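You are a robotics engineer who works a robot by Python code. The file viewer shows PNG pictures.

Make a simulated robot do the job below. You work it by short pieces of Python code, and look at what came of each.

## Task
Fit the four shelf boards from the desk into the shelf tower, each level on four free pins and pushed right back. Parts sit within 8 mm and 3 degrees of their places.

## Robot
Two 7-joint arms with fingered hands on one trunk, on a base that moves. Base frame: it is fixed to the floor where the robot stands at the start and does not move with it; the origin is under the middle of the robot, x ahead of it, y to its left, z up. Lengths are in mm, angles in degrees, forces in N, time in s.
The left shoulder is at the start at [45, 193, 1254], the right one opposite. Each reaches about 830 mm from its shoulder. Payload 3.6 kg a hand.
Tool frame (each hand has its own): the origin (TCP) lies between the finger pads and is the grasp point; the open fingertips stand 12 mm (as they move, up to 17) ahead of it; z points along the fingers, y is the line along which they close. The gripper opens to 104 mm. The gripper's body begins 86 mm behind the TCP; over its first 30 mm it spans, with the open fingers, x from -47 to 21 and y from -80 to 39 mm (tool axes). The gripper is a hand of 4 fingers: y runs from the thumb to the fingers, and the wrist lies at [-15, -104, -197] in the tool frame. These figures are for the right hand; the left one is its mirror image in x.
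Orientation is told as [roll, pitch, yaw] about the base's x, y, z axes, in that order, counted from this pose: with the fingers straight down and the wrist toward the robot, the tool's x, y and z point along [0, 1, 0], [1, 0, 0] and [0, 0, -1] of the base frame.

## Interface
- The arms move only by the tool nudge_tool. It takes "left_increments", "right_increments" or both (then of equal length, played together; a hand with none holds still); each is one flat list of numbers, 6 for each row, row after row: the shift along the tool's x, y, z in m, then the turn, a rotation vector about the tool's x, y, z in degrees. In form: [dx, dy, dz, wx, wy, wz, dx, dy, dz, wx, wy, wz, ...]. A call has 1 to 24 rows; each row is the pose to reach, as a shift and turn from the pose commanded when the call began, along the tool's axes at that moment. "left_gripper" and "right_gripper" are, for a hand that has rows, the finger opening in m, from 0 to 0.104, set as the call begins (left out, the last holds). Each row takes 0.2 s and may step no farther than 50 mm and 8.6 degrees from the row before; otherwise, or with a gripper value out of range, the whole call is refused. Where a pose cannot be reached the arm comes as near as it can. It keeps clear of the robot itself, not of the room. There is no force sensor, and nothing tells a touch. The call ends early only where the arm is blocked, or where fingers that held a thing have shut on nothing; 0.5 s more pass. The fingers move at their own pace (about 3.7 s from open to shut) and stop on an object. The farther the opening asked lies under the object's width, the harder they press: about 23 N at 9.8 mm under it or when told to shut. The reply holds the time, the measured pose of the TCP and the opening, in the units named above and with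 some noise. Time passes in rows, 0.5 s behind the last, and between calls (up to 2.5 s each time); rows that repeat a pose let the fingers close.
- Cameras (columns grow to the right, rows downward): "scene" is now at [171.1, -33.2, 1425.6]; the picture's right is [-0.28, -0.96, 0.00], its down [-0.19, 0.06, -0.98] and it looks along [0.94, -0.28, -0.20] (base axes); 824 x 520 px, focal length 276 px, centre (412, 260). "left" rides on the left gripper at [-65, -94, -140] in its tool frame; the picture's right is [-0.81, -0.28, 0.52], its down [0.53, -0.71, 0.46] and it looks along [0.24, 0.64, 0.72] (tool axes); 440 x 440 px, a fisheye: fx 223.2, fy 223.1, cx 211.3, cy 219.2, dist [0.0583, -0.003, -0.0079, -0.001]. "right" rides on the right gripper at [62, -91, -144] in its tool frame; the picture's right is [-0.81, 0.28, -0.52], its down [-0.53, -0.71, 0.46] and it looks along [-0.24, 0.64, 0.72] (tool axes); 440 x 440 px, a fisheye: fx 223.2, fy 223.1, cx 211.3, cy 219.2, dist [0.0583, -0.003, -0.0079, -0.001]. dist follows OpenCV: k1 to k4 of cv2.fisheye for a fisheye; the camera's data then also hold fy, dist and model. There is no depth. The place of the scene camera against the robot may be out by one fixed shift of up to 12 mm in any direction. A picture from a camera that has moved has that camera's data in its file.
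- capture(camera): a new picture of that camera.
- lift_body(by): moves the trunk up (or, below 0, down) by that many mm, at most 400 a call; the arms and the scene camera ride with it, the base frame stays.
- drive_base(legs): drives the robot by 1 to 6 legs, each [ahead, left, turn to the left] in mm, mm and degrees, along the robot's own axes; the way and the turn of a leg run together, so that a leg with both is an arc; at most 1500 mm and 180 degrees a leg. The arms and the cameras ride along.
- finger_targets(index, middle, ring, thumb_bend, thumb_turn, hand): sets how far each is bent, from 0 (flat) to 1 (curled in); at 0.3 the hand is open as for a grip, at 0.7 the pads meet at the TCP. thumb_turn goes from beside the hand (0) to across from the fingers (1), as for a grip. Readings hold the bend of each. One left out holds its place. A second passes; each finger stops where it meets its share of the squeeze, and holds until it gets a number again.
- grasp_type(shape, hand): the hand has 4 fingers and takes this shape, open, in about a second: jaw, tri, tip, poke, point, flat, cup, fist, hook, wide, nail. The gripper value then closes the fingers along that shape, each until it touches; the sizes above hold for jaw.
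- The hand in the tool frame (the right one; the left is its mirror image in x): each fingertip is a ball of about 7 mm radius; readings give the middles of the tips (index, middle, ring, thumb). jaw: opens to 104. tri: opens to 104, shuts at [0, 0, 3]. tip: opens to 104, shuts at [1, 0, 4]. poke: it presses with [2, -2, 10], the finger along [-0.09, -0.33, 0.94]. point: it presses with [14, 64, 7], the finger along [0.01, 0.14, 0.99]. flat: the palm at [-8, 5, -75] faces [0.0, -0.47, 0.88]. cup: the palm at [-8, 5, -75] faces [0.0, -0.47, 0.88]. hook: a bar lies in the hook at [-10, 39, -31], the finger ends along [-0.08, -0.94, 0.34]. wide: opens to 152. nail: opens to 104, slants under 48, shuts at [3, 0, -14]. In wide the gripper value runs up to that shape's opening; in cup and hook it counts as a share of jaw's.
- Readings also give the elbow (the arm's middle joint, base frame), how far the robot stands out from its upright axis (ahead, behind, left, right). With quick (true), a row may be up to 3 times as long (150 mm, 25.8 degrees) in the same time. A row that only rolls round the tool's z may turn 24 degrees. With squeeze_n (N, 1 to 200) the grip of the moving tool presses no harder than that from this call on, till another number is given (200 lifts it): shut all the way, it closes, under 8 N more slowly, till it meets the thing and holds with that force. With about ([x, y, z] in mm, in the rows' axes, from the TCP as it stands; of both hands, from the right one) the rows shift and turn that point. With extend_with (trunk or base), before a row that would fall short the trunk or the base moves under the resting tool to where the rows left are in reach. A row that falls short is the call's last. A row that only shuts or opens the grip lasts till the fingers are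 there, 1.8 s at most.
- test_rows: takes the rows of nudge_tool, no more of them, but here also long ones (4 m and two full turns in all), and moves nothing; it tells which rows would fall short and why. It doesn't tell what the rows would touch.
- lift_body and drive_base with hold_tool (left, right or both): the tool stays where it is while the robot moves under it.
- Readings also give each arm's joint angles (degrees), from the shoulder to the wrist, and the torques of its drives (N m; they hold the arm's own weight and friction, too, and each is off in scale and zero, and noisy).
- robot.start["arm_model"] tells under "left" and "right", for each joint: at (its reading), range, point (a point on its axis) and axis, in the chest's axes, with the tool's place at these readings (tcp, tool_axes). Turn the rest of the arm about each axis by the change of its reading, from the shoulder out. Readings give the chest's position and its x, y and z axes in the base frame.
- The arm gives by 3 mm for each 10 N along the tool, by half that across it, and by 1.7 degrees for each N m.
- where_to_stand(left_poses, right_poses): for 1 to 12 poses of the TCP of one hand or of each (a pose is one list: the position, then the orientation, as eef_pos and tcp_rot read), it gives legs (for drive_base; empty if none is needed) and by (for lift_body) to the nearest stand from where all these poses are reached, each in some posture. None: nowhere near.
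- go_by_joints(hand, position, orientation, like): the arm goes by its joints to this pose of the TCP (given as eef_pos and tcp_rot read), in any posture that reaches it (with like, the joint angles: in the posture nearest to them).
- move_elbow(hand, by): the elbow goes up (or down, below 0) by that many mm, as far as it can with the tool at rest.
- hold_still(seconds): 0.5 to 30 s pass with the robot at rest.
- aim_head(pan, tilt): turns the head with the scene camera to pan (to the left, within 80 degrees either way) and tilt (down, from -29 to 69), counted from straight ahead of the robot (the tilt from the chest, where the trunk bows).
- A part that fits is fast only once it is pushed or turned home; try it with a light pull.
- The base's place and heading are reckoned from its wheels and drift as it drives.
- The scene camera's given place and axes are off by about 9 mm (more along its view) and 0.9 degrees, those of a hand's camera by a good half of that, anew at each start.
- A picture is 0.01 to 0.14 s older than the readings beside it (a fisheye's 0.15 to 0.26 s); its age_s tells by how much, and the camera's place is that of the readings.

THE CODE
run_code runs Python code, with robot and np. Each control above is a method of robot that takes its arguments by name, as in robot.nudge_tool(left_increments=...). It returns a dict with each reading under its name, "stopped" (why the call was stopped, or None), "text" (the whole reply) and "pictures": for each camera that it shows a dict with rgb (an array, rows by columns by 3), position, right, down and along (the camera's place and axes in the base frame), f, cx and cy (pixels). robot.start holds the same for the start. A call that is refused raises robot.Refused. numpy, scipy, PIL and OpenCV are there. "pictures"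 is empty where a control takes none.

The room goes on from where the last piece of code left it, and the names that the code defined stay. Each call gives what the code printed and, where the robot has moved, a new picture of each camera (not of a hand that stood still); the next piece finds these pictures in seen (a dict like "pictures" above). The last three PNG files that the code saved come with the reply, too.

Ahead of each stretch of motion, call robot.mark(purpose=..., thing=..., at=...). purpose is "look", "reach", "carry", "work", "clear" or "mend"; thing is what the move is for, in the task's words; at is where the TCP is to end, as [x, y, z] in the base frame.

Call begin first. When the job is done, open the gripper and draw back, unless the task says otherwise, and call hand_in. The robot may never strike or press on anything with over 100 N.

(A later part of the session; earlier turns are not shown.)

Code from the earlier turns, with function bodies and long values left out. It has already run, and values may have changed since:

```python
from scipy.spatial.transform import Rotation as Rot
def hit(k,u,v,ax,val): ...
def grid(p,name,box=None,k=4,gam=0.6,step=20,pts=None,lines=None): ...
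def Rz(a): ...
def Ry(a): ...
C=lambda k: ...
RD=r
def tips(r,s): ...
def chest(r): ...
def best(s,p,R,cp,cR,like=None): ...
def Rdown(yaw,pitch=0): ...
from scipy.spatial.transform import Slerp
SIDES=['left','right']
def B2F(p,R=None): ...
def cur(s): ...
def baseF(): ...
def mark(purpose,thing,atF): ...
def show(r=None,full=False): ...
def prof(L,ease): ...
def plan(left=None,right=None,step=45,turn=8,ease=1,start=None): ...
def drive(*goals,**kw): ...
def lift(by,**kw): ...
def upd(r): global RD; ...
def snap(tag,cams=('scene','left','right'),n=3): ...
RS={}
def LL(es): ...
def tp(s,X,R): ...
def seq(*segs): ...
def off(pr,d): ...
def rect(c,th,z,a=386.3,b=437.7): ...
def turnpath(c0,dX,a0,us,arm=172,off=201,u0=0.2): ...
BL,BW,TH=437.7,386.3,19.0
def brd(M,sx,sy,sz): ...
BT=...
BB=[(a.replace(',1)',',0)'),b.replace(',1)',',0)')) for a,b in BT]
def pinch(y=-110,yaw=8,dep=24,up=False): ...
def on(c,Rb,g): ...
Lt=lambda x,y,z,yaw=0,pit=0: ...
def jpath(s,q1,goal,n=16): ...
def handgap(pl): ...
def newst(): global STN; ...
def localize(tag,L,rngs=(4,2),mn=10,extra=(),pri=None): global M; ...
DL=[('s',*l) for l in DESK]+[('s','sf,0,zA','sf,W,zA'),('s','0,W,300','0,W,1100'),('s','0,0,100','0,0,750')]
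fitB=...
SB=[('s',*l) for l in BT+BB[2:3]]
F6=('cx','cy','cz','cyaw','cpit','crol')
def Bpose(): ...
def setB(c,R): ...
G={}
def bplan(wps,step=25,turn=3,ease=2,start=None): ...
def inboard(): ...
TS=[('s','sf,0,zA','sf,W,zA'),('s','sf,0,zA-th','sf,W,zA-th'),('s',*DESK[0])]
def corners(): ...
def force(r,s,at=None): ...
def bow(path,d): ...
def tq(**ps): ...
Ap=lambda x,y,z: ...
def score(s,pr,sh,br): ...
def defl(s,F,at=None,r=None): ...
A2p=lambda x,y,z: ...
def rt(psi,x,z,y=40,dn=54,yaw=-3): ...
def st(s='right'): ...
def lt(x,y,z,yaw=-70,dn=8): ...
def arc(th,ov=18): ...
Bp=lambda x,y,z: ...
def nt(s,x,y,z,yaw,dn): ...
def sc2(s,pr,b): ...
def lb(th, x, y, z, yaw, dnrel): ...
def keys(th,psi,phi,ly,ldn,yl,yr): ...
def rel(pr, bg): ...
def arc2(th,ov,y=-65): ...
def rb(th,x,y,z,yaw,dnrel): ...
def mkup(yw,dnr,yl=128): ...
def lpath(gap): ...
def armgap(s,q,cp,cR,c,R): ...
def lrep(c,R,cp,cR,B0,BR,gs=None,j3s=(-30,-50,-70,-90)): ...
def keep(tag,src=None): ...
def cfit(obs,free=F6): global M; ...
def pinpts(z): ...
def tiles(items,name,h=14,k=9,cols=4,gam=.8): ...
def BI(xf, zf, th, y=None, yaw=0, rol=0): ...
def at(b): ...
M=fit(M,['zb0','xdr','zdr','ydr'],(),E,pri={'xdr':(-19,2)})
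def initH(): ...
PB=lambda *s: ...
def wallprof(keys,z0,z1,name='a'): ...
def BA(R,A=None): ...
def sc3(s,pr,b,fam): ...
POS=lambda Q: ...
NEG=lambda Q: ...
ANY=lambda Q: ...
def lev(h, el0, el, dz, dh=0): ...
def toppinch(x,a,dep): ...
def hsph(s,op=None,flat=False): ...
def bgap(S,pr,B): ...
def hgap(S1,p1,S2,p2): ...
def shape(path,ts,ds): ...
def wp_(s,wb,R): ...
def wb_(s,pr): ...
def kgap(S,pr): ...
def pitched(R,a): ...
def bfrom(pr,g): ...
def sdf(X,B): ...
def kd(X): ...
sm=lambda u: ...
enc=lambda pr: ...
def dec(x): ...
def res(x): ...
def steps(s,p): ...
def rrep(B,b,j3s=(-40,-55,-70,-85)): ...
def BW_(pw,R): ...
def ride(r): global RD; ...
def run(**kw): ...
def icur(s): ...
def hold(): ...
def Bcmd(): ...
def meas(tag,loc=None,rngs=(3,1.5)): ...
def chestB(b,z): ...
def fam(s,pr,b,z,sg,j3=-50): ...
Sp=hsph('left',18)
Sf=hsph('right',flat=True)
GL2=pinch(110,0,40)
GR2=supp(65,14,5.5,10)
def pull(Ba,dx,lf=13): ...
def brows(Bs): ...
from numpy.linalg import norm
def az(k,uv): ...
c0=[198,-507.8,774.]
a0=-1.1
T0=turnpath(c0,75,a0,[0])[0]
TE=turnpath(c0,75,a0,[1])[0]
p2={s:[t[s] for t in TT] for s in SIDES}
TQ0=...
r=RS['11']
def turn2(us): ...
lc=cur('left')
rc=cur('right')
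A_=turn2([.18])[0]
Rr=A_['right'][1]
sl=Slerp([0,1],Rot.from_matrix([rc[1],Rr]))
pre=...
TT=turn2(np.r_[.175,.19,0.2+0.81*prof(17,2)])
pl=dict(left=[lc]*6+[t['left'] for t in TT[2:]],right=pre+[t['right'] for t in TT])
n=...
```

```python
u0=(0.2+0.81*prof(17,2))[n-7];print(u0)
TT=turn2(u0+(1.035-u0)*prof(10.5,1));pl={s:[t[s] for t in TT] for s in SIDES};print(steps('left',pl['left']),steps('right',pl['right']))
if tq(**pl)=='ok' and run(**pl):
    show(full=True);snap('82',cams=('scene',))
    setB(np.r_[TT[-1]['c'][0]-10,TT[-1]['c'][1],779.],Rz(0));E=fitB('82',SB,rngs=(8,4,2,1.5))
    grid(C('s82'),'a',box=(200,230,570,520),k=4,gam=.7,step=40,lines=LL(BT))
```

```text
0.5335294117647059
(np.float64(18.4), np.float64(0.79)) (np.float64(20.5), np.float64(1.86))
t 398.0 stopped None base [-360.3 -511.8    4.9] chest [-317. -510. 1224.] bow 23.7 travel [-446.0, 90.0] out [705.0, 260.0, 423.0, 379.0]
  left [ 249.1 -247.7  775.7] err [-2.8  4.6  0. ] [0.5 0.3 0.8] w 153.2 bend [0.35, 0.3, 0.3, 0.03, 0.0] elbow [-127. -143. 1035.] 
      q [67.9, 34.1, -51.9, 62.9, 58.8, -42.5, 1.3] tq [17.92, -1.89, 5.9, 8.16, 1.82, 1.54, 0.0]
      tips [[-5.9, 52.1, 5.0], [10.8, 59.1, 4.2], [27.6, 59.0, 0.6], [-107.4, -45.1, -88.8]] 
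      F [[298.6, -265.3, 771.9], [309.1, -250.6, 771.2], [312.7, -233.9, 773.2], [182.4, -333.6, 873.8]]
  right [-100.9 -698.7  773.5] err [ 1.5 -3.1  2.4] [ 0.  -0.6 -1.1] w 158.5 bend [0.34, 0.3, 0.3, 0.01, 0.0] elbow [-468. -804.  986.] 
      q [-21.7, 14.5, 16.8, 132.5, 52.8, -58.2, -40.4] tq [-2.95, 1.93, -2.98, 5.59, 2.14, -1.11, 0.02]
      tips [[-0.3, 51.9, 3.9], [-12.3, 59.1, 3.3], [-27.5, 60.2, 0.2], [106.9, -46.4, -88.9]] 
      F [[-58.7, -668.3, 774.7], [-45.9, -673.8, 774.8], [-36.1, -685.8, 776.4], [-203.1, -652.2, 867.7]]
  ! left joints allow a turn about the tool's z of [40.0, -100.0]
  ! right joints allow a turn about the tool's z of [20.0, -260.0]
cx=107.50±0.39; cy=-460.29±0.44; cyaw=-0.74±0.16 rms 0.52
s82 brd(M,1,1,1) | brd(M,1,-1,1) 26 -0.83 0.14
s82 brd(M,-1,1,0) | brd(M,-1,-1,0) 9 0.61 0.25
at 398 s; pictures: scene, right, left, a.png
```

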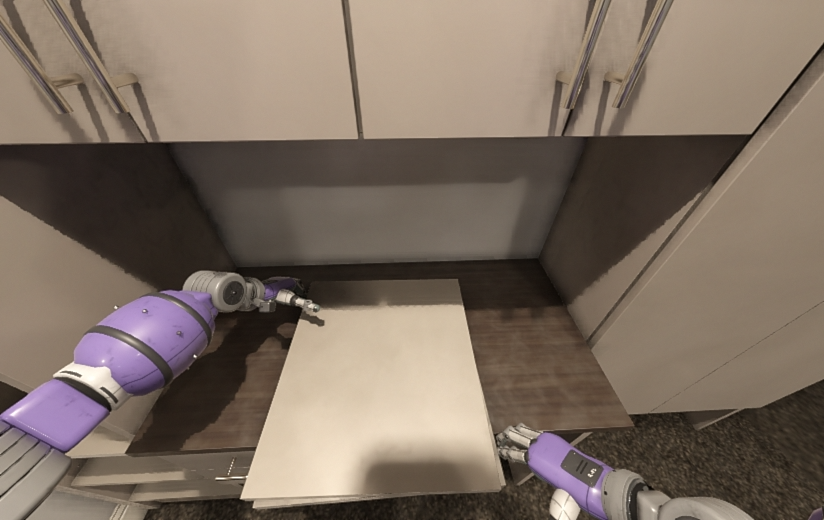

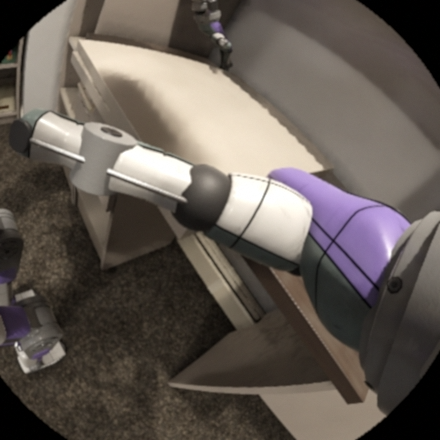

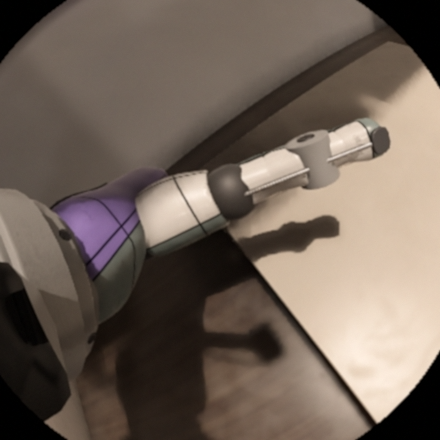

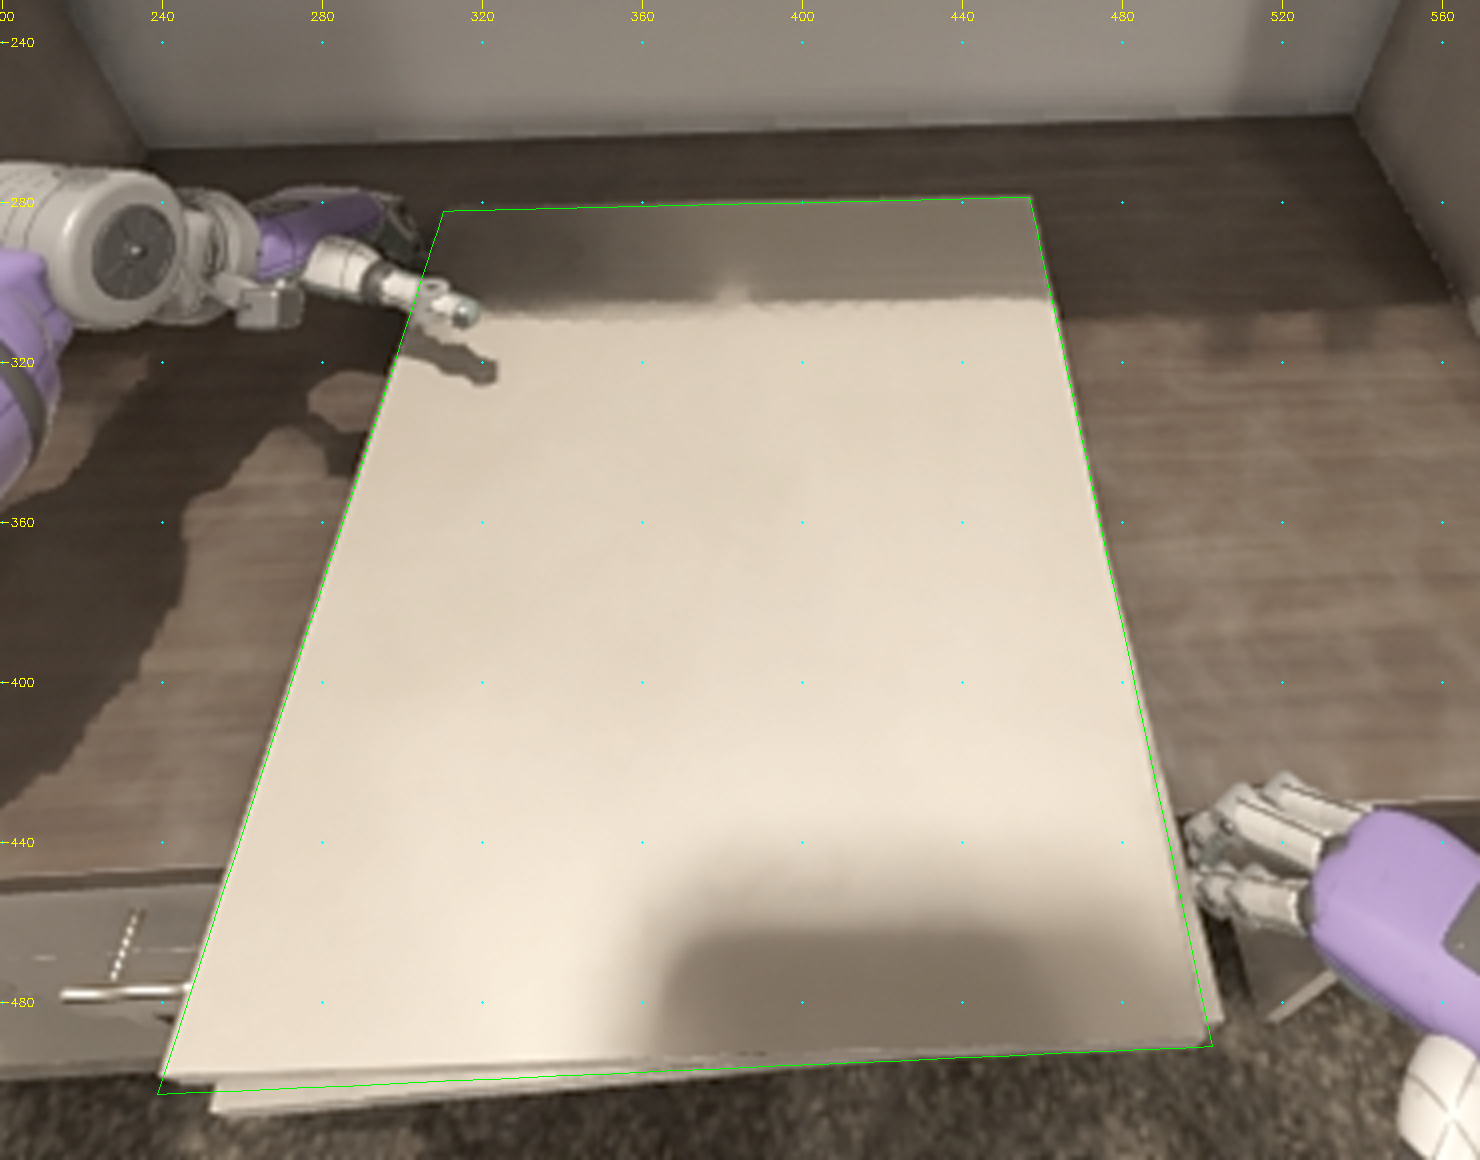

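```python
cfit([('s82',(-1,1,1),(239.5,498.5)),('s82',(-1,-1,1),(500.5,490.5)),('s82',(1,1,1),(310.3,282)),('s82',(1,-1,1),(457.5,278.3))],free=('cx','cy','cyaw'))
print(hit(C('s82'),252,507,2,779),hit(C('s82'),505,484.5,2,779))
xr=M['cx']+BL/2;yc=M['cy']+BL/2*np.sin(np.radians(M['cyaw']))-17+8;ZT=799.
rc=cur('right')
p1=seq(dict(left=[Lt(303,-250,792,-12),Lt(308,-272,830,-10),Lt(xr+8,yc+40,832,-2),Lt(xr+15,yc,820)],right=[off(rc,[0,-28,3])],step=40),
       dict(left=[Lt(xr+15,yc,ZT-8)],right=[off(rc,[0,-30,4])],step=16,ease=0))
p2=plan(left=[Lt(xr+7-74,yc,ZT-8,0,10)],start={'left':p1['left'][-1]},step=18)
print(tq(left=p1['left']+p2['left']),tq(right=p1['right']))
if tq(left=p1['left']+p2['left'])=='ok' and tq(right=p1['right'])=='ok':
    mark('reach','shelf board 3',p1['left'][-1][0])
    if run(**p1):
        mark('work','shelf board 3',p2['left'][-1][0]);run(**p2);show(full=True)
        snap('83',cams=('scene',));M['cx']-=70;E=fitB('83',[SB[0],SB[1],SB[3]],rngs=(5,3,1.5))
        grid(C('s83'),'a',box=(200,230,570,520),k=4,gam=.7,step=40,lines=LL(BT))
```

```text
cx=110.55±0.65; cy=-459.77±0.91; cyaw=-1.26±0.16 rms 0.83
[-111.7 -276.8  779. ] [-103.7 -661.5  779. ]
ok ok
t 402.3 stopped None base [-360.4 -511.8    4.9] chest [-317. -510. 1224.] bow 23.7 travel [-446.0, 90.0] out [648.0, 260.0, 308.0, 407.0]
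  left [ 203.7 -465.6  804.4] err [-2.7  1.1 -0. ] [ 0.1 -0.3 -0. ] w 156.7 bend [0.29, 0.28, 0.3, 0.03, 0.0] elbow [ -79. -258. 1015.] 
      q [71.3, 11.8, -60.6, 75.9, 25.2, -75.6, 48.1] tq [15.06, 0.17, 4.91, 4.29, 0.02, -0.03, -0.01]
      tips [[-6.1, 59.7, 2.6], [11.3, 62.4, 2.9], [27.6, 59.0, 0.6], [-107.4, -45.1, -88.8]] 
      F [[262.1, -471.7, 791.8], [264.7, -454.3, 791.0], [261.8, -438.0, 793.9], [174.1, -573.1, 899.3]]
  right [-102.4 -726.6  775.9] err [ 0.  -1.   0.8] [ 0.2 -0.   0. ] w 156.7 bend [0.32, 0.3, 0.3, 0.01, 0.0] elbow [-465. -821.  993.] 
      q [-22.3, 17.7, 21.2, 130.6, 59.7, -59.3, -43.3] tq [-1.89, 3.97, 2.81, 6.15, 0.59, 0.42, 0.04]
      tips [[5.3, 55.6, 4.6], [-10.4, 59.1, 4.0], [-27.5, 60.2, 0.2], [107.6, -46.2, -90.4]] 
      F [[-61.2, -688.6, 777.1], [-48.9, -699.1, 776.3], [-37.8, -712.4, 778.3], [-204.8, -682.1, 872.9]]
  ! left joints allow a turn about the tool's z of [80.0, -70.0]
cx=41.69±1.02; cy=-460.02±0.44; cyaw=-1.40±0.24 rms 0.49
at 402 s; pictures: scene, right, left, a.png
```

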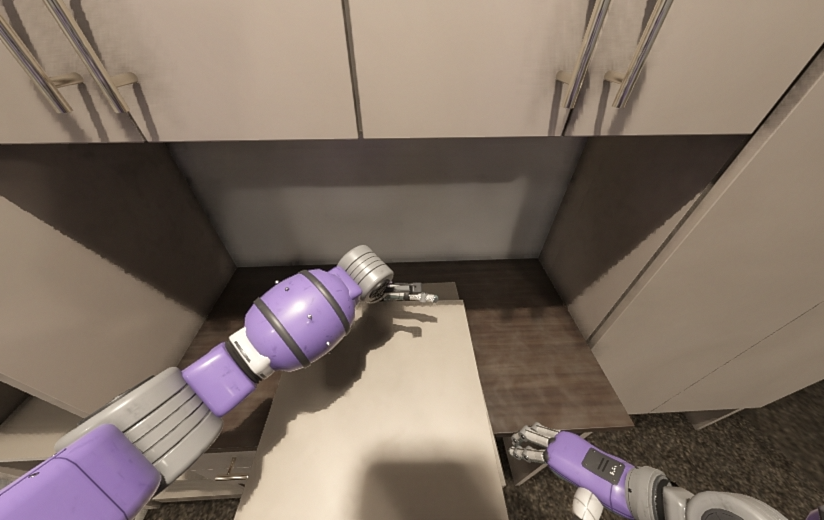

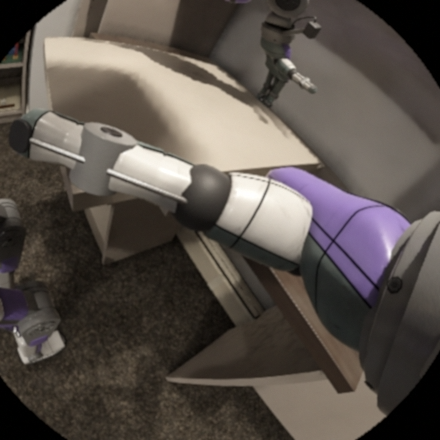

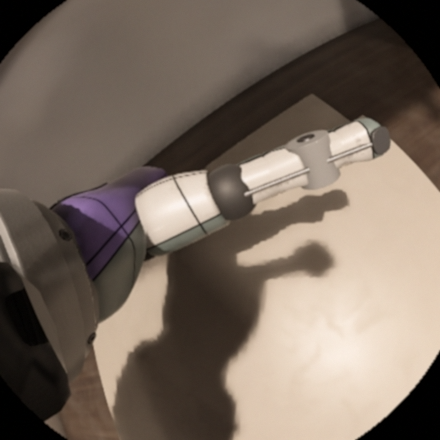

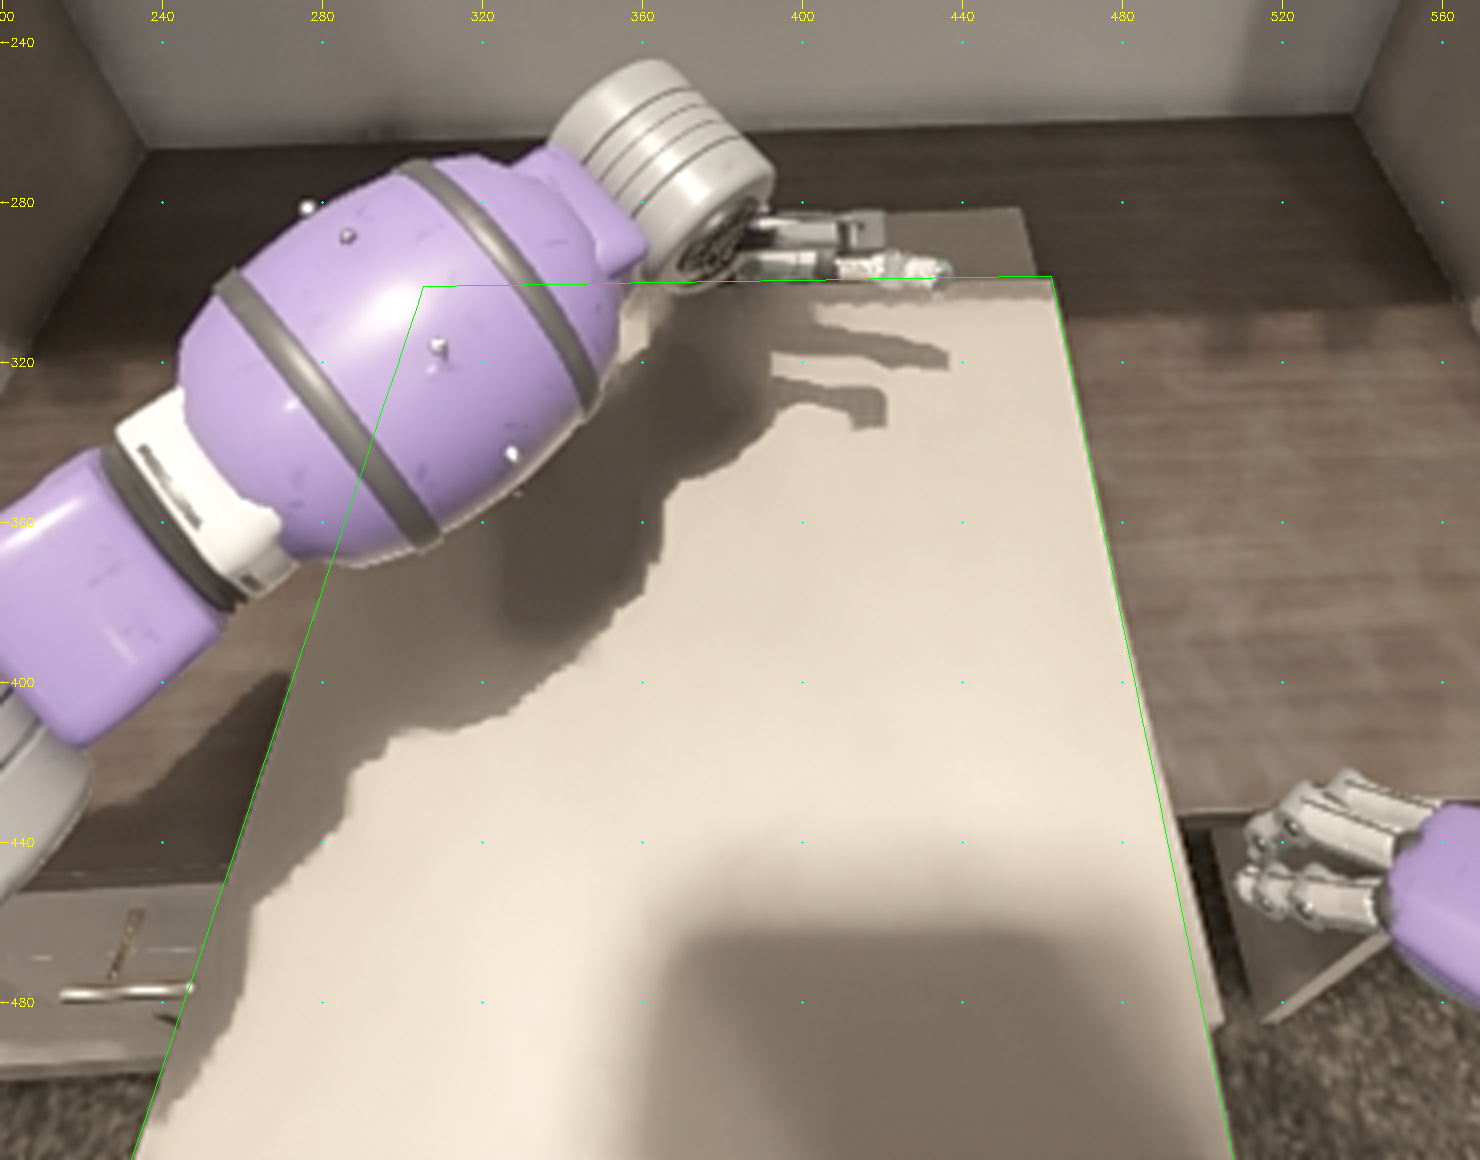

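```python
Ba=(np.array([40.5,-460,781.]),Rz(-1.4));BD=np.array([-715,-405,10.])
gp=on(*Ba,GL2);v=Ba[1]@np.r_[GL2[0][:2],0];d=v*(-235)/v[0];Bb=(Ba[0]+d,Ba[1]);wait0=off(on(*Bb,GR2),[-50,-d[1]-60,-22]);print(Bb[0],wait0[0])
lc=cur('left');rc=cur('right')
pl=plan(left=[off(lc,[8,0,22]),off(lc,[-15,15,62]),([75,-350,880],Rdown(0,-10))],right=[off(rc,[12,-8,25]),off(rc,[45,-10,62])],step=40)
mark('clear','shelf board 3',pl['left'][-1][0]);print(tq(**pl))
if tq(**pl)=='ok' and run(**pl):
    mark('reach','shelf board 3',gp[0])
    upd(robot.finger_targets(index=0.,middle=0.,ring=0.,thumb_bend=0.0,thumb_turn=0.0,hand='right'))
    upd(robot.grasp_type(shape='jaw',hand='left'))
    if drive(BD):
        show(full=True);cp,cR=B2F(*chest(RD))
        gl=off(gp,[-100,20,215]);gr=off(wait0,[0,0,215])
        qL=best('left',*gl,cp,cR,like=np.array([40,28,-60,105,-112,-62,115]))[0];qR=best('right',*gr,cp,cR,like=np.array([25,45,-50,110,-110,-62,-50]))[0];print(qL,qR)
        pl=plan(left=jpath('left',qL,gl),right=jpath('right',qR,gr),turn=8.4,ease=0)
        print(len(pl['left']),handgap(pl),tq(**pl),min(bgap(hsph('left',104),w,Ba) for w in pl['left']),min(bgap(Sf,w,Ba) for w in pl['right']))
```

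```text
[-194.5   -307.429  781.   ] [-285.253 -518.863  812.401]
ok
t 409.6 stopped None base [-712.4 -402.4    9.8] chest [-673. -396. 1224.] bow 23.6 travel [-447.0, 90.0] out [515.0, 260.0, 483.0, 426.0]
  left [-299.8 -202.4  879.9] err [0. 0. 0.] [0. 0. 0.] w 95.5 bend [0.31, 0.3, 0.3, 0.35, 0.97] elbow [-613.   28. 1022.] 
      q [51.4, 48.3, -56.4, 131.9, 8.4, -78.1, 63.6] tq [9.9, 6.04, 6.27, 4.29, -0.77, 0.35, -0.03]
      tips [[-6.2, 56.8, 2.6], [11.1, 59.1, 3.5], [26.9, 59.8, -0.9], [0.1, -59.1, 0.8]] 
      F [[-243.0, -203.6, 887.0], [-242.1, -186.1, 886.5], [-243.6, -170.4, 891.0], [-357.6, -207.4, 869.1]]
  right [-395.3 -599.2  837.8] err [0. 0. 0.] [0. 0. 0.] w 168.2 bend [0.0, 0.0, 0.0, 0.01, 0.0] elbow [-743. -749.  981.] 
      q [-14.0, 24.6, 25.1, 135.6, 61.3, -69.1, -30.4] tq [-0.03, 5.17, 3.53, 5.34, 0.54, 0.58, 0.06]
      tips [[12.6, 95.7, -25.2], [-11.1, 105.5, -19.9], [-32.3, 97.4, -24.2], [107.6, -46.2, -90.4]] 
      F [[-332.8, -529.8, 872.8], [-309.6, -539.9, 865.8], [-301.4, -561.4, 867.1], [-501.3, -564.0, 934.9]]
[  38.   24.  -62.  103. -111.  -60.  117.] [  17.   43.  -47.  115. -110.  -64.  -55.]
22 [316, 330, 343, 356, 365, 356, 343, 331, 318, 306, 293, 282, 269, 258, 246, 234, 223, 212, 201, 185, 165, 145] ok 114 9
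at 410 s; pictures: scene, right, left
```

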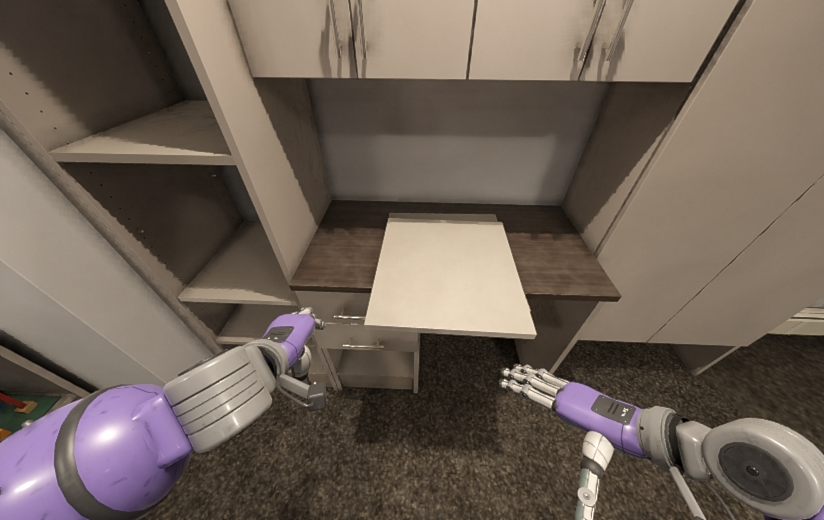

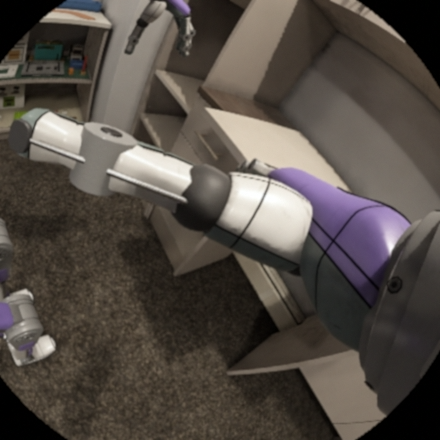

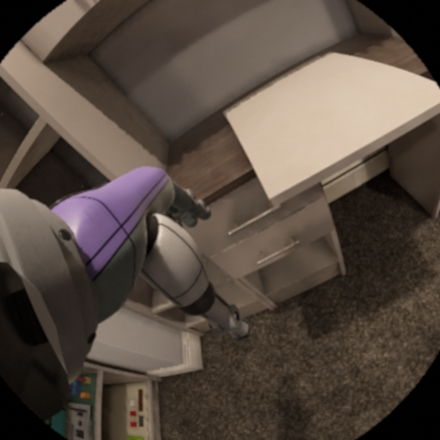

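```python
newst();snap('84',cams=('scene',));E=localize('84',DL[:7],rngs=(6,3,2))
setB(Ba[0]-[0,0,2],Ba[1]);E=fitB('84',SB[1:],rngs=(4,2,1.5))
Ba=(np.array([M['cx'],M['cy'],781.]),Rz(M['cyaw']));gp=on(*Ba,GL2);v=Ba[1]@np.r_[GL2[0][:2],0];dx=-195-Ba[0][0];d=v*dx/v[0];Bb=(Ba[0]+d,Ba[1]);wait0=off(on(*Bb,GR2),[-65,-d[1]-60,-22])
cp,cR=B2F(*chest(RD));gl=off(gp,[-100,20,215]);gr=off(wait0,[0,0,215])
qL=best('left',*gl,cp,cR,like=np.array([40,28,-60,105,-112,-62,115]))[0];qR=best('right',*gr,cp,cR,like=np.array([25,45,-50,110,-110,-62,-50]))[0]
pl=plan(left=jpath('left',qL,gl),right=bow(jpath('right',qR,gr),[-25,0,35]),turn=8.4,ease=0)
gR=min(bgap(Sf,w,Ba) for w in pl['right']);print(len(pl['left']),min(handgap(pl)),tq(**pl),gR,bgap(Sf,off(wait0,[0,0,30]),Ba))
if gR>25 and tq(**pl)=='ok' and run(**pl,lg=44):
    show()
    if lift(-215):
        show(full=True);newst();snap('85');E=localize('85',DL[:6],rngs=(4,2))
        setB(*Ba);E=fitB('85',SB[1:]+[('l',*BB[2]),('l',*BT[2])],free=('cx','cy','cz','cyaw'),rngs=(3,2,1.5))
```

```text
yaw23=-8.87±0.11; ox23=425.03±1.01; oy23=-95.39±0.58 rms 0.14
cx=39.43±0.48; cy=-460.33±0.53; cyaw=-1.13±0.19 rms 0.21
23 140 ok 51 27
t 418.9 stopped None base [-712.2 -405.9    9.9] chest [-673. -400. 1224.] bow 23.6 travel [-447.0, 90.0] out [499.0, 260.0, 376.0, 457.0]
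  left [-237.8 -326.7 1005.5] err [-0.6  0.1  0. ] [-0.1  0.1  0.3] w 42.2 bend [0.53, 0.53, 0.53, 0.55, 1.0] elbow [-591.  -72.  953.] 
      q [46.0, 26.9, -72.6, 103.5, -103.6, -68.6, 114.3] tq [9.99, 2.12, 4.02, 5.83, -0.81, -0.26, -0.07]
  right [-299.9 -520.1 1027. ] err [ 0.8 -0.7 -0.4] [ 0.3  0.2 -0.2] w 168.3 bend [0.0, 0.0, 0.0, 0.0, 0.0] elbow [-618. -778.  967.] 
      q [12.0, 40.7, -43.4, 116.2, -114.2, -62.2, -55.0] tq [3.75, 5.36, 3.17, 5.57, -0.7, -0.47, -0.06]
  ! left joints allow a turn about the tool's z of [260.0, -140.0]
  ! right joints allow a turn about the tool's z of [140.0, -140.0]
t 422.1 stopped None base [-712.2 -405.9    9.9] chest [-629. -392. 1016.] bow 37.7 travel [-232.0, 305.0] out [499.0, 294.0, 372.0, 436.0]
  left [-237.5 -327.3  790.1] err [0. 0. 0.] [0. 0. 0.] w 42.2 bend [0.53, 0.53, 0.53, 0.55, 1.0] elbow [-613.  -79.  717.] 
      q [46.0, 25.3, -62.7, 108.8, -114.5, -61.3, 114.6] tq [6.49, 1.08, 2.84, 6.21, -0.7, -0.45, 0.04]
      tips [[-6.0, 28.9, 4.7], [10.9, 29.5, 3.3], [26.7, 29.8, 0.6], [0.2, -29.6, 2.9]] 
      F [[-232.9, -333.3, 819.0], [-234.0, -316.4, 819.6], [-236.5, -300.6, 819.9], [-234.6, -327.1, 760.5]]
  right [-300.9 -518.7  812.4] err [0. 0. 0.] [0. 0. 0.] w 168.3 bend [0.0, 0.0, 0.0, 0.0, 0.0] elbow [-639. -761.  758.] 
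      q [12.1, 35.4, -33.0, 119.6, -126.3, -57.4, -49.5] tq [1.25, 3.35, 1.81, 6.01, -0.6, -0.64, -0.03]
      tips [[12.6, 95.7, -25.2], [-11.1, 105.5, -19.9], [-32.3, 97.4, -24.2], [107.6, -46.2, -90.4]] 
      F [[-221.3, -513.9, 752.6], [-215.7, -488.3, 753.6], [-229.3, -469.6, 752.6], [-352.4, -641.1, 747.1]]
yaw24=-8.73±0.14; ox24=424.56±1.23; oy24=-95.64±0.68 rms 0.22
cx=37.61±0.30; cy=-460.28±0.44; cz=781.11±0.18; cyaw=-1.23±0.13 rms 0.2
at 422 s; pictures: scene, right, left
```

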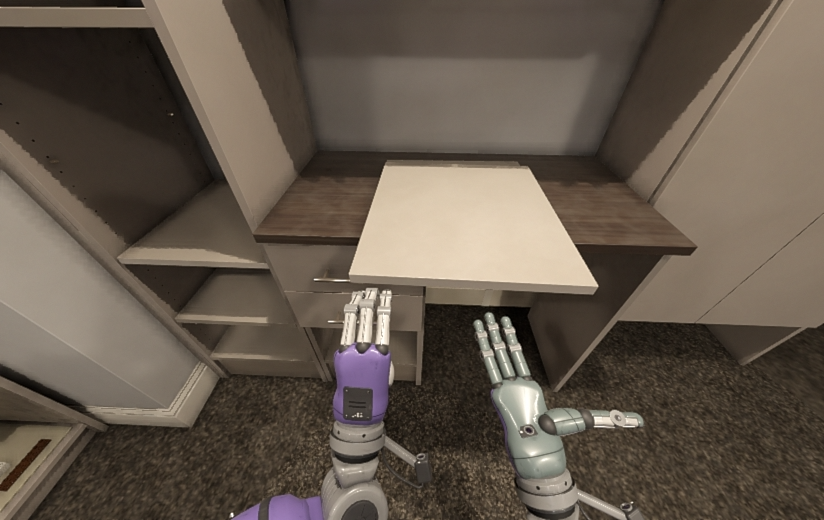

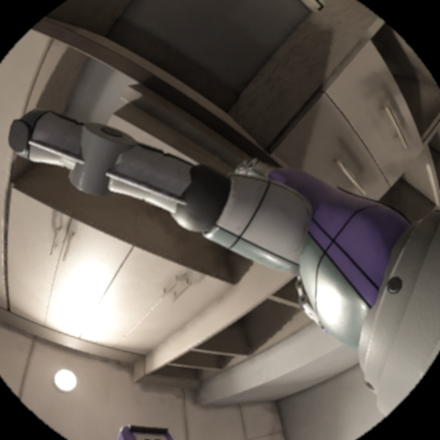

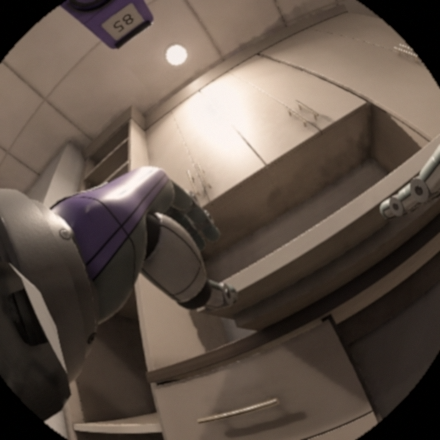

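```python
Ba=(np.array([38.5,-460.3,781.]),Rz(-1.2));gp=on(*Ba,GL2)
pl=plan(left=[off(gp,[-55,1,0]),gp],step=25,ease=1)
if tq(**pl)=='ok' and run(**pl):
    TQ0=RD;run(left=[gp],lg=0);show();print(force(RD,'left')-force(TQ0,'left'))
    if 7<RD['left_width']<18:
        pl,Bb=pull(Ba,-196-Ba[0][0]);hg=[hgap(Sp,a,Sf,w) for a,w in zip(pl['left'],pl['right'])];print(Bb[0],hg,steps('right',pl['right']))
        if tq(**pl)=='ok' and min(hg)>10:
            mark('carry','shelf board 3',on([223,194,M['z3']+5],np.eye(3),GL2)[0])
            run(**pl);show(full=True);snap('86',cams=('scene',))
            setB(Bb[0]+[0,0,5],Bb[1]@Ry(1.3));E=fitB('86',SB,rngs=(8,4,2));E=fitB('86',SB,free=F6,rngs=(2,1.5),pri=PB(5,5,4,2,1,1));inboard();corners()
            grid(C('s86'),'a',(100,120,640,520),2,gam=.7,step=50,lines=LL(BT))
```

```text
t 425.5 stopped None base [-712.6 -403.8    9.7] chest [-630. -390. 1016.] bow 37.7 travel [-232.0, 305.0] out [594.0, 294.0, 319.0, 436.0]
  left [-137.6 -345.4  790.9] err [0.4 1.1 0.4] [ 0.2  0.1 -0.1] w 11.9 bend [0.65, 0.64, 0.65, 0.65, 1.0] elbow [-535. -122.  723.] 
      q [58.2, 14.7, -60.4, 90.6, -111.7, -57.5, 120.6] tq [9.82, 0.25, 3.67, 5.42, -0.34, -0.29, 0.09]
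  right [-301.7 -517.6  811.9] err [ 0.1  0.  -0.5] [0. 0. 0.] w 168.3 bend [0.0, 0.0, 0.0, 0.0, 0.0] elbow [-641. -759.  758.] 
      q [12.1, 35.4, -33.1, 119.5, -126.3, -57.5, -49.4] tq [1.03, 3.82, 1.84, 6.04, -0.55, -0.58, -0.11]
  ! left joints allow a turn about the tool's z of [60.0, -120.0]
[-1.2  0.3 -1.6]
[-196.    -309.214  781.   ] [54, 54, 57, 56, 58, 67, 68, 67, 66, 66, 60, 62, 67, 71] (np.float64(32.1), np.float64(0.03))
t 429.5 stopped None base [-712.6 -403.8    9.7] chest [-628. -390. 1016.] bow 37.8 travel [-232.0, 305.0] out [586.0, 293.0, 517.0, 262.0]
  left [-369.5 -194.7  804.7] err [3.  0.8 1.2] [-0.   0.4 -0.1] w 9.9 bend [0.69, 0.67, 0.68, 0.64, 1.0] elbow [-711.   46.  822.] 
      q [25.9, 58.7, -59.0, 129.6, -119.4, -76.6, 124.3] tq [5.45, 7.21, 5.55, 10.38, -2.84, -2.37, 0.11]
      tips [[-7.4, 11.2, 3.0], [10.8, 10.7, 4.3], [28.3, 10.9, -0.5], [-0.4, -18.0, 4.1]] 
      F [[-366.4, -202.1, 815.8], [-364.7, -184.0, 815.3], [-369.1, -166.4, 815.6], [-365.8, -195.2, 786.6]]
  right [-235.9 -308.2  822.2] err [ 0.8 -0.  -0.2] [ 0.1 -0.1 -0. ] w 168.4 bend [0.0, 0.0, 0.0, 0.0, 0.0] elbow [-566. -572.  692.] 
      q [36.6, 3.4, -46.5, 97.1, -126.4, -49.3, -65.9] tq [5.17, -4.22, 0.34, 6.57, -0.62, -0.3, -0.12]
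      tips [[12.6, 95.7, -25.2], [-11.1, 105.5, -19.9], [-32.3, 97.4, -24.2], [107.6, -46.2, -90.4]] 
      F [[-156.2, -303.0, 762.4], [-150.7, -277.4, 763.6], [-164.3, -258.7, 762.8], [-287.4, -430.1, 756.1]]
  ! left joints allow a turn about the tool's z of [80.0, -90.0]
  ! right joints allow a turn about the tool's z of [150.0, -60.0]
cx=-191.02±0.21; cy=-303.04±0.33; cyaw=0.73±0.11 rms 0.21
cx=-191.08±0.32; cy=-303.54±0.66; cz=785.61±0.65; cyaw=0.77±0.13; cpit=1.51±0.14; crol=0.34±0.39 rms 0.14
left [[-174.7, 103.9, 25.0], [-172.7, 122.0, 24.4], [-176.9, 139.7, 24.5], [-173.3, 110.7, -4.2]]
right [[35.4, -0.0, -22.3], [41.3, 25.5, -21.1], [28.0, 44.3, -22.4], [-97.2, -125.5, -31.4]]
hn [[-7.4, 42.1, 66.0], [10.8, 42.2, 67.3], [28.3, 40.2, 63.0], [-0.4, 16.8, 80.6]] cam [-323.4   53.   -78.2] wrist [-373.9  132.7  -91.1]
gaps rear L/R 497.4 -493.8 front L/R 503.3 -499.7 | rear X [25.1 30.2] front X [-412.4 -407.3] | bottom z RL,RR,FL,FR [781.  778.7 792.5 790.2]
at 429 s; pictures: scene, right, left, a.png
```

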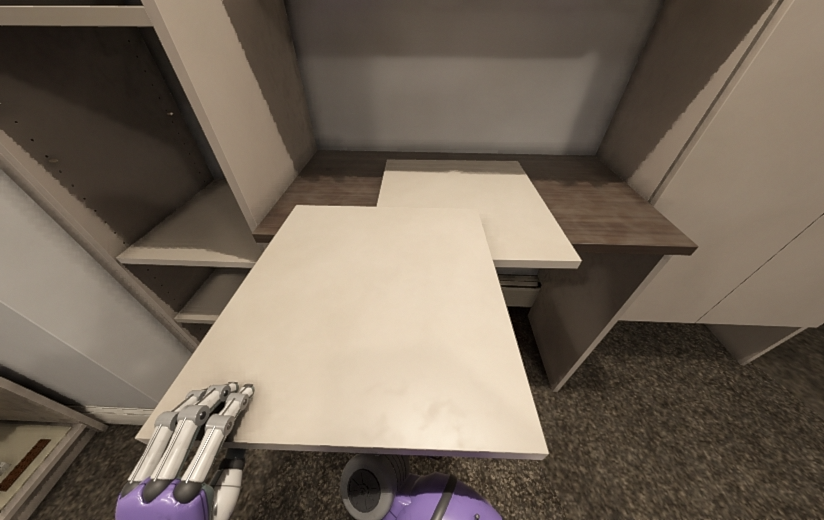

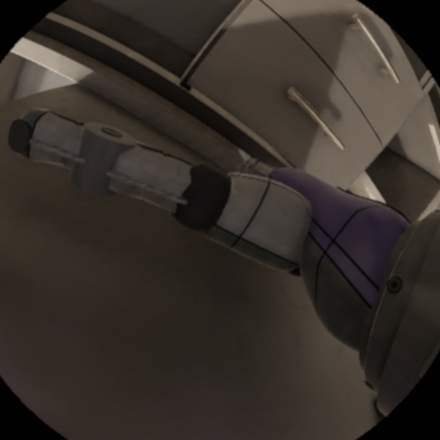

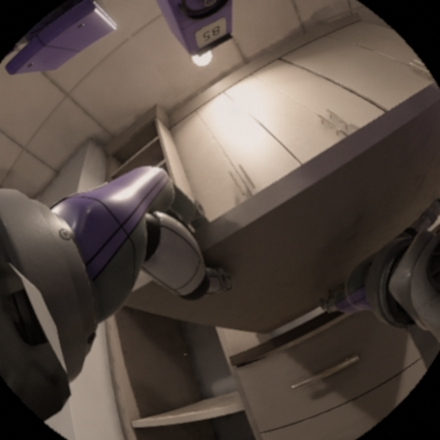

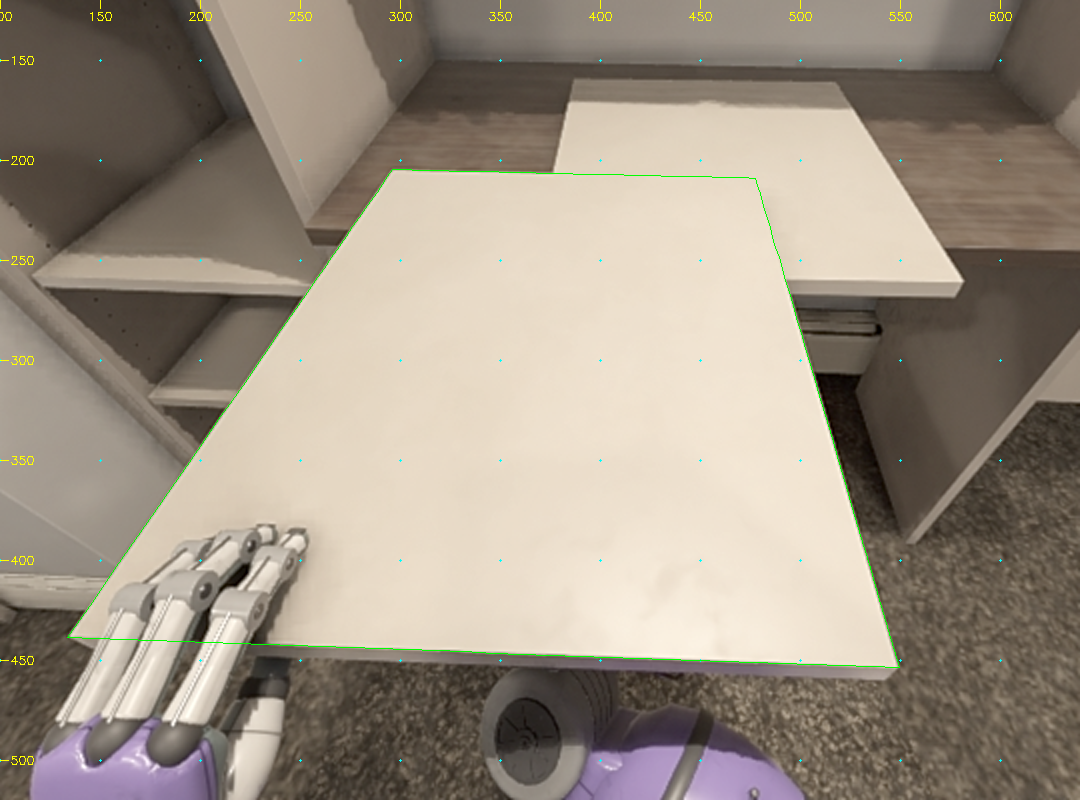

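```python
GRh=off(G['right'],[0,0,-3]);print(G['right'][0]-GR2[0],np.degrees(Rot.from_matrix(G['right'][1]@GR2[1].T).as_rotvec()),G['left'][0])
def liftoff(z,carry):
    cB=np.array([M['cx'],M['cy'],z]);RB=Rz(M['cyaw']);lc=cur('left');rc=cur('right')
    gr_=on(cB,RB,GRh);gl_=(np.r_[(lc[0][:2]+B2F(RD['left_eef_pos'])[:2])/2,z+10],RB@pinch(110,-1,40)[1])
    mid=(np.r_[gr_[0][:2],rc[0][2]+17],Slerp([0,1],Rot.from_matrix([rc[1],gr_[1]]))(.7).as_matrix())
    pl=plan(left=[gl_],right=[mid,gr_],step=9,turn=3,ease=1)
    G['right']=GRh;G['left']=(RB.T@(gl_[0]-cB),RB.T@gl_[1])
    p2=bplan([carry],step=12,turn=1.5,ease=1,start=(cB,RB));return {s:pl[s]+p2[s] for s in SIDES}
b=baseF();pl=liftoff(809.,(np.array([b[0]+540,b[1]+72,818.]),Rz(2)));print(len(pl['left']))
if tq(**pl)=='ok' and run(**pl):
    show();E=meas('87',rngs=(6,3,1.5));print(force(RD,'left'),force(RD,'right',Bpose()[0]));grid(C('s87'),'a',(100,120,640,520),2,gam=.7,step=50,lines=LL(BT))
```

```text
[2.78  3.408 8.202] [-4.041  0.433  0.648] [-176.571  110.607    9.845]
11
t 432.4 stopped None base [-712.7 -403.8    9.7] chest [-627. -390. 1016.] bow 37.8 travel [-232.0, 305.0] out [606.0, 293.0, 492.0, 276.0]
  left [-352.  -227.4  830. ] err [ 2.8 -0.2  2. ] [-0.  -0.1 -0.2] w 11.6 bend [0.66, 0.64, 0.66, 0.64, 1.0] elbow [-706.   22.  788.] 
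      q [28.5, 51.0, -58.7, 132.6, -118.3, -70.6, 115.5] tq [2.52, 7.92, 2.64, 6.94, -0.76, -0.62, 0.02]
  right [-209.2 -329.1  876. ] err [ 1.5  0.4 -0.6] [0.3 0.5 0.1] w 169.2 bend [0.0, 0.0, 0.0, 0.0, 0.05] elbow [-566. -590.  691.] 
      q [35.6, 6.2, -38.5, 110.7, -117.0, -31.7, -75.2] tq [15.63, -5.89, 1.94, 15.95, -3.14, -1.68, -0.63]
  ! left joints allow a turn about the tool's z of [60.0, -100.0]
  ! right joints allow a turn about the tool's z of [170.0, -140.0]
cx=-170.56±0.40; cy=-331.29±0.65; cz=816.51±0.44; cyaw=2.13±0.13; cpit=1.44±0.12; crol=-1.00±0.30 rms 0.15
left [[-174.1, 102.8, 24.8], [-173.1, 121.5, 25.2], [-178.3, 138.2, 23.8], [-174.5, 110.9, -4.9]]
right [[41.9, 8.4, -1.9], [45.8, 33.6, -2.9], [31.0, 51.9, -2.7], [-86.0, -123.0, -6.3]]
hn [[-7.2, 45.0, 65.8], [11.5, 45.3, 66.3], [28.0, 41.3, 62.0], [0.3, 18.0, 78.5]] cam [-320.6   52.3  -85.9] wrist [-371.9  131.7  -98.4]
gaps rear L/R 519.8 -516.2 front L/R 536.0 -532.4 | rear X [40.8 55.3] front X [-396.4 -381.9] | bottom z RL,RR,FL,FR [807.6 814.4 818.6 825.4]
[-2.3  1.   0.1] [-0.3 -2.1 21. ]
at 432 s; pictures: scene, right, left, a.png
```

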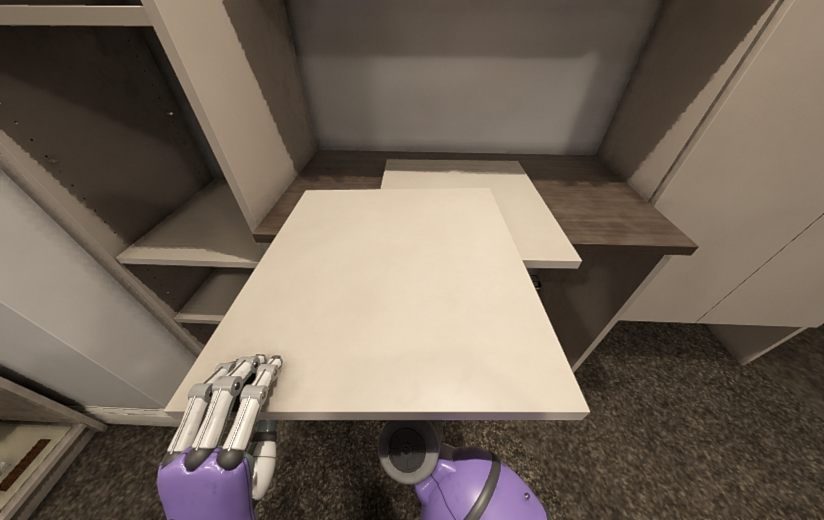

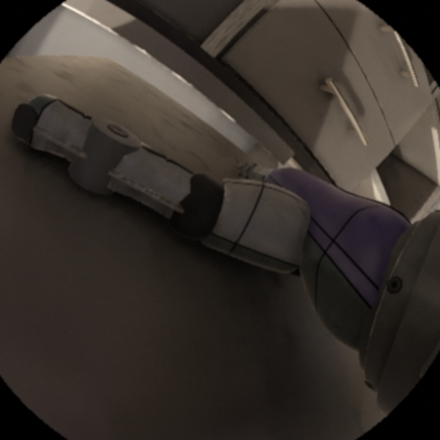

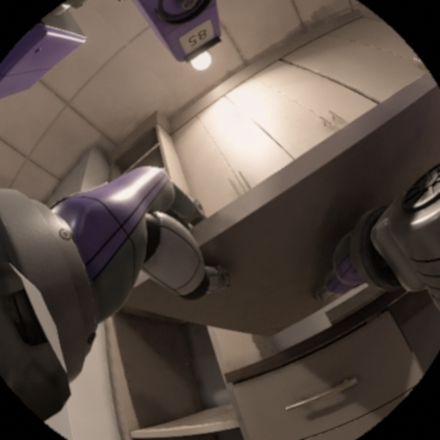

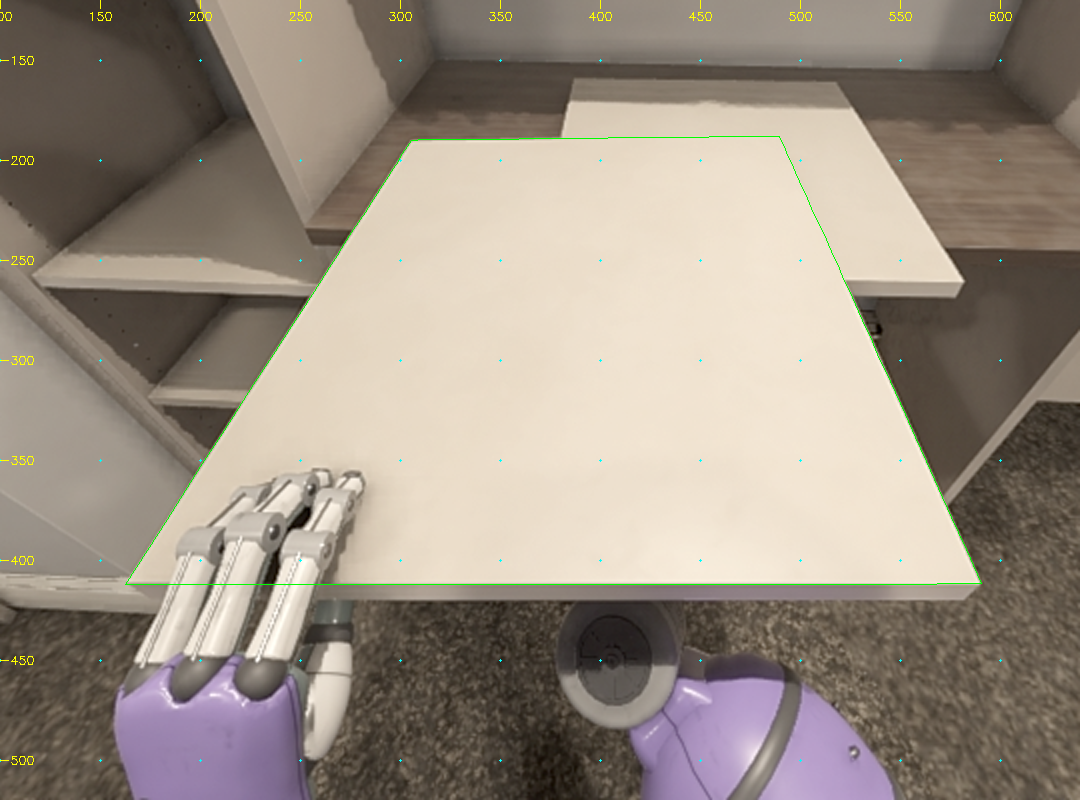

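```python
hold()
UP3=[('s','0,0,960','0,0,1085'),('s','0,W,960','0,W,1085'),('s','D,0,860','D,0,1000'),('s','D,W,860','D,W,1000'),('s','0,-t,950','0,-t,1200'),('s','xd,-300,zd','xd,-900,zd'),TS[0],TS[1],('s','0,0,1115','0,0,1220')]
if lift(108):
    b=baseF()
    if drive([-810,-325,b[2]],[-810,117,b[2]]):
        show();E=meas('88',loc=UP3,rngs=(4,2,1.5));hold()
        grid(C('s88'),'a',(150,0,700,520),2,gam=.7,step=50,lines=LL(BT)+LL([l[1:] for l in UP3]),pts=pinpts(M['z3']));wallprof(['s88'],950,1085,'b')
```

```text
t 440.7 stopped None base [-812.1  120.     9.8] chest [-749.  131. 1118.] bow 32.3 travel [-340.0, 196.0] out [606.0, 275.0, 483.0, 275.0]
  left [-451.5  298.1  938. ] err [0. 0. 0.] [0. 0. 0.] w 11.2 bend [0.65, 0.65, 0.66, 0.65, 1.0] elbow [-832.  535.  880.] 
      q [20.6, 47.8, -51.1, 132.1, -117.4, -64.4, 117.4] tq [2.97, 6.38, 2.64, 6.58, -0.58, -0.49, -0.07]
  right [-309.6  196.8  983.6] err [0. 0. 0.] [0. 0. 0.] w 169.2 bend [0.0, 0.0, 0.0, 0.0, 0.05] elbow [-668.  -64.  794.] 
      q [33.5, 6.0, -38.1, 108.3, -114.5, -31.5, -75.9] tq [16.4, -5.99, 2.22, 15.69, -3.16, -1.58, -0.56]
yaw25=-8.47±0.10; ox25=431.74±1.18; oy25=-98.56±0.54 rms 0.24
s88 0,W,960 | 0,W,1085 20 -0.03 0.7
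cx=-277.71±0.47; cy=196.72±0.62; cz=924.79±0.46; cyaw=1.56±0.15; cpit=1.37±0.12; crol=-1.34±0.30 rms 0.1
left [[-173.7, 103.5, 24.5], [-172.4, 119.2, 24.5], [-178.2, 136.6, 26.0], [-174.2, 110.5, -4.3]]
right [[42.2, 9.3, -2.4], [46.0, 34.5, -3.4], [31.1, 52.7, -3.1], [-85.2, -122.7, -7.2]]
hn [[-5.9, 44.1, 66.0], [9.8, 44.2, 67.1], [27.1, 42.4, 61.1], [0.3, 18.0, 78.5]] cam [-320.4   52.   -85.2] wrist [-372.   131.3  -96.8]
gaps rear L/R -6.2 9.7 front L/R 5.7 -2.3 | rear X [-64.4 -53.6] front X [-501.8 -491. ] | bottom z RL,RR,FL,FR [915.1 924.1 925.5 934.5]
at 441 s; pictures: scene, right, left, a.png, b.png
```

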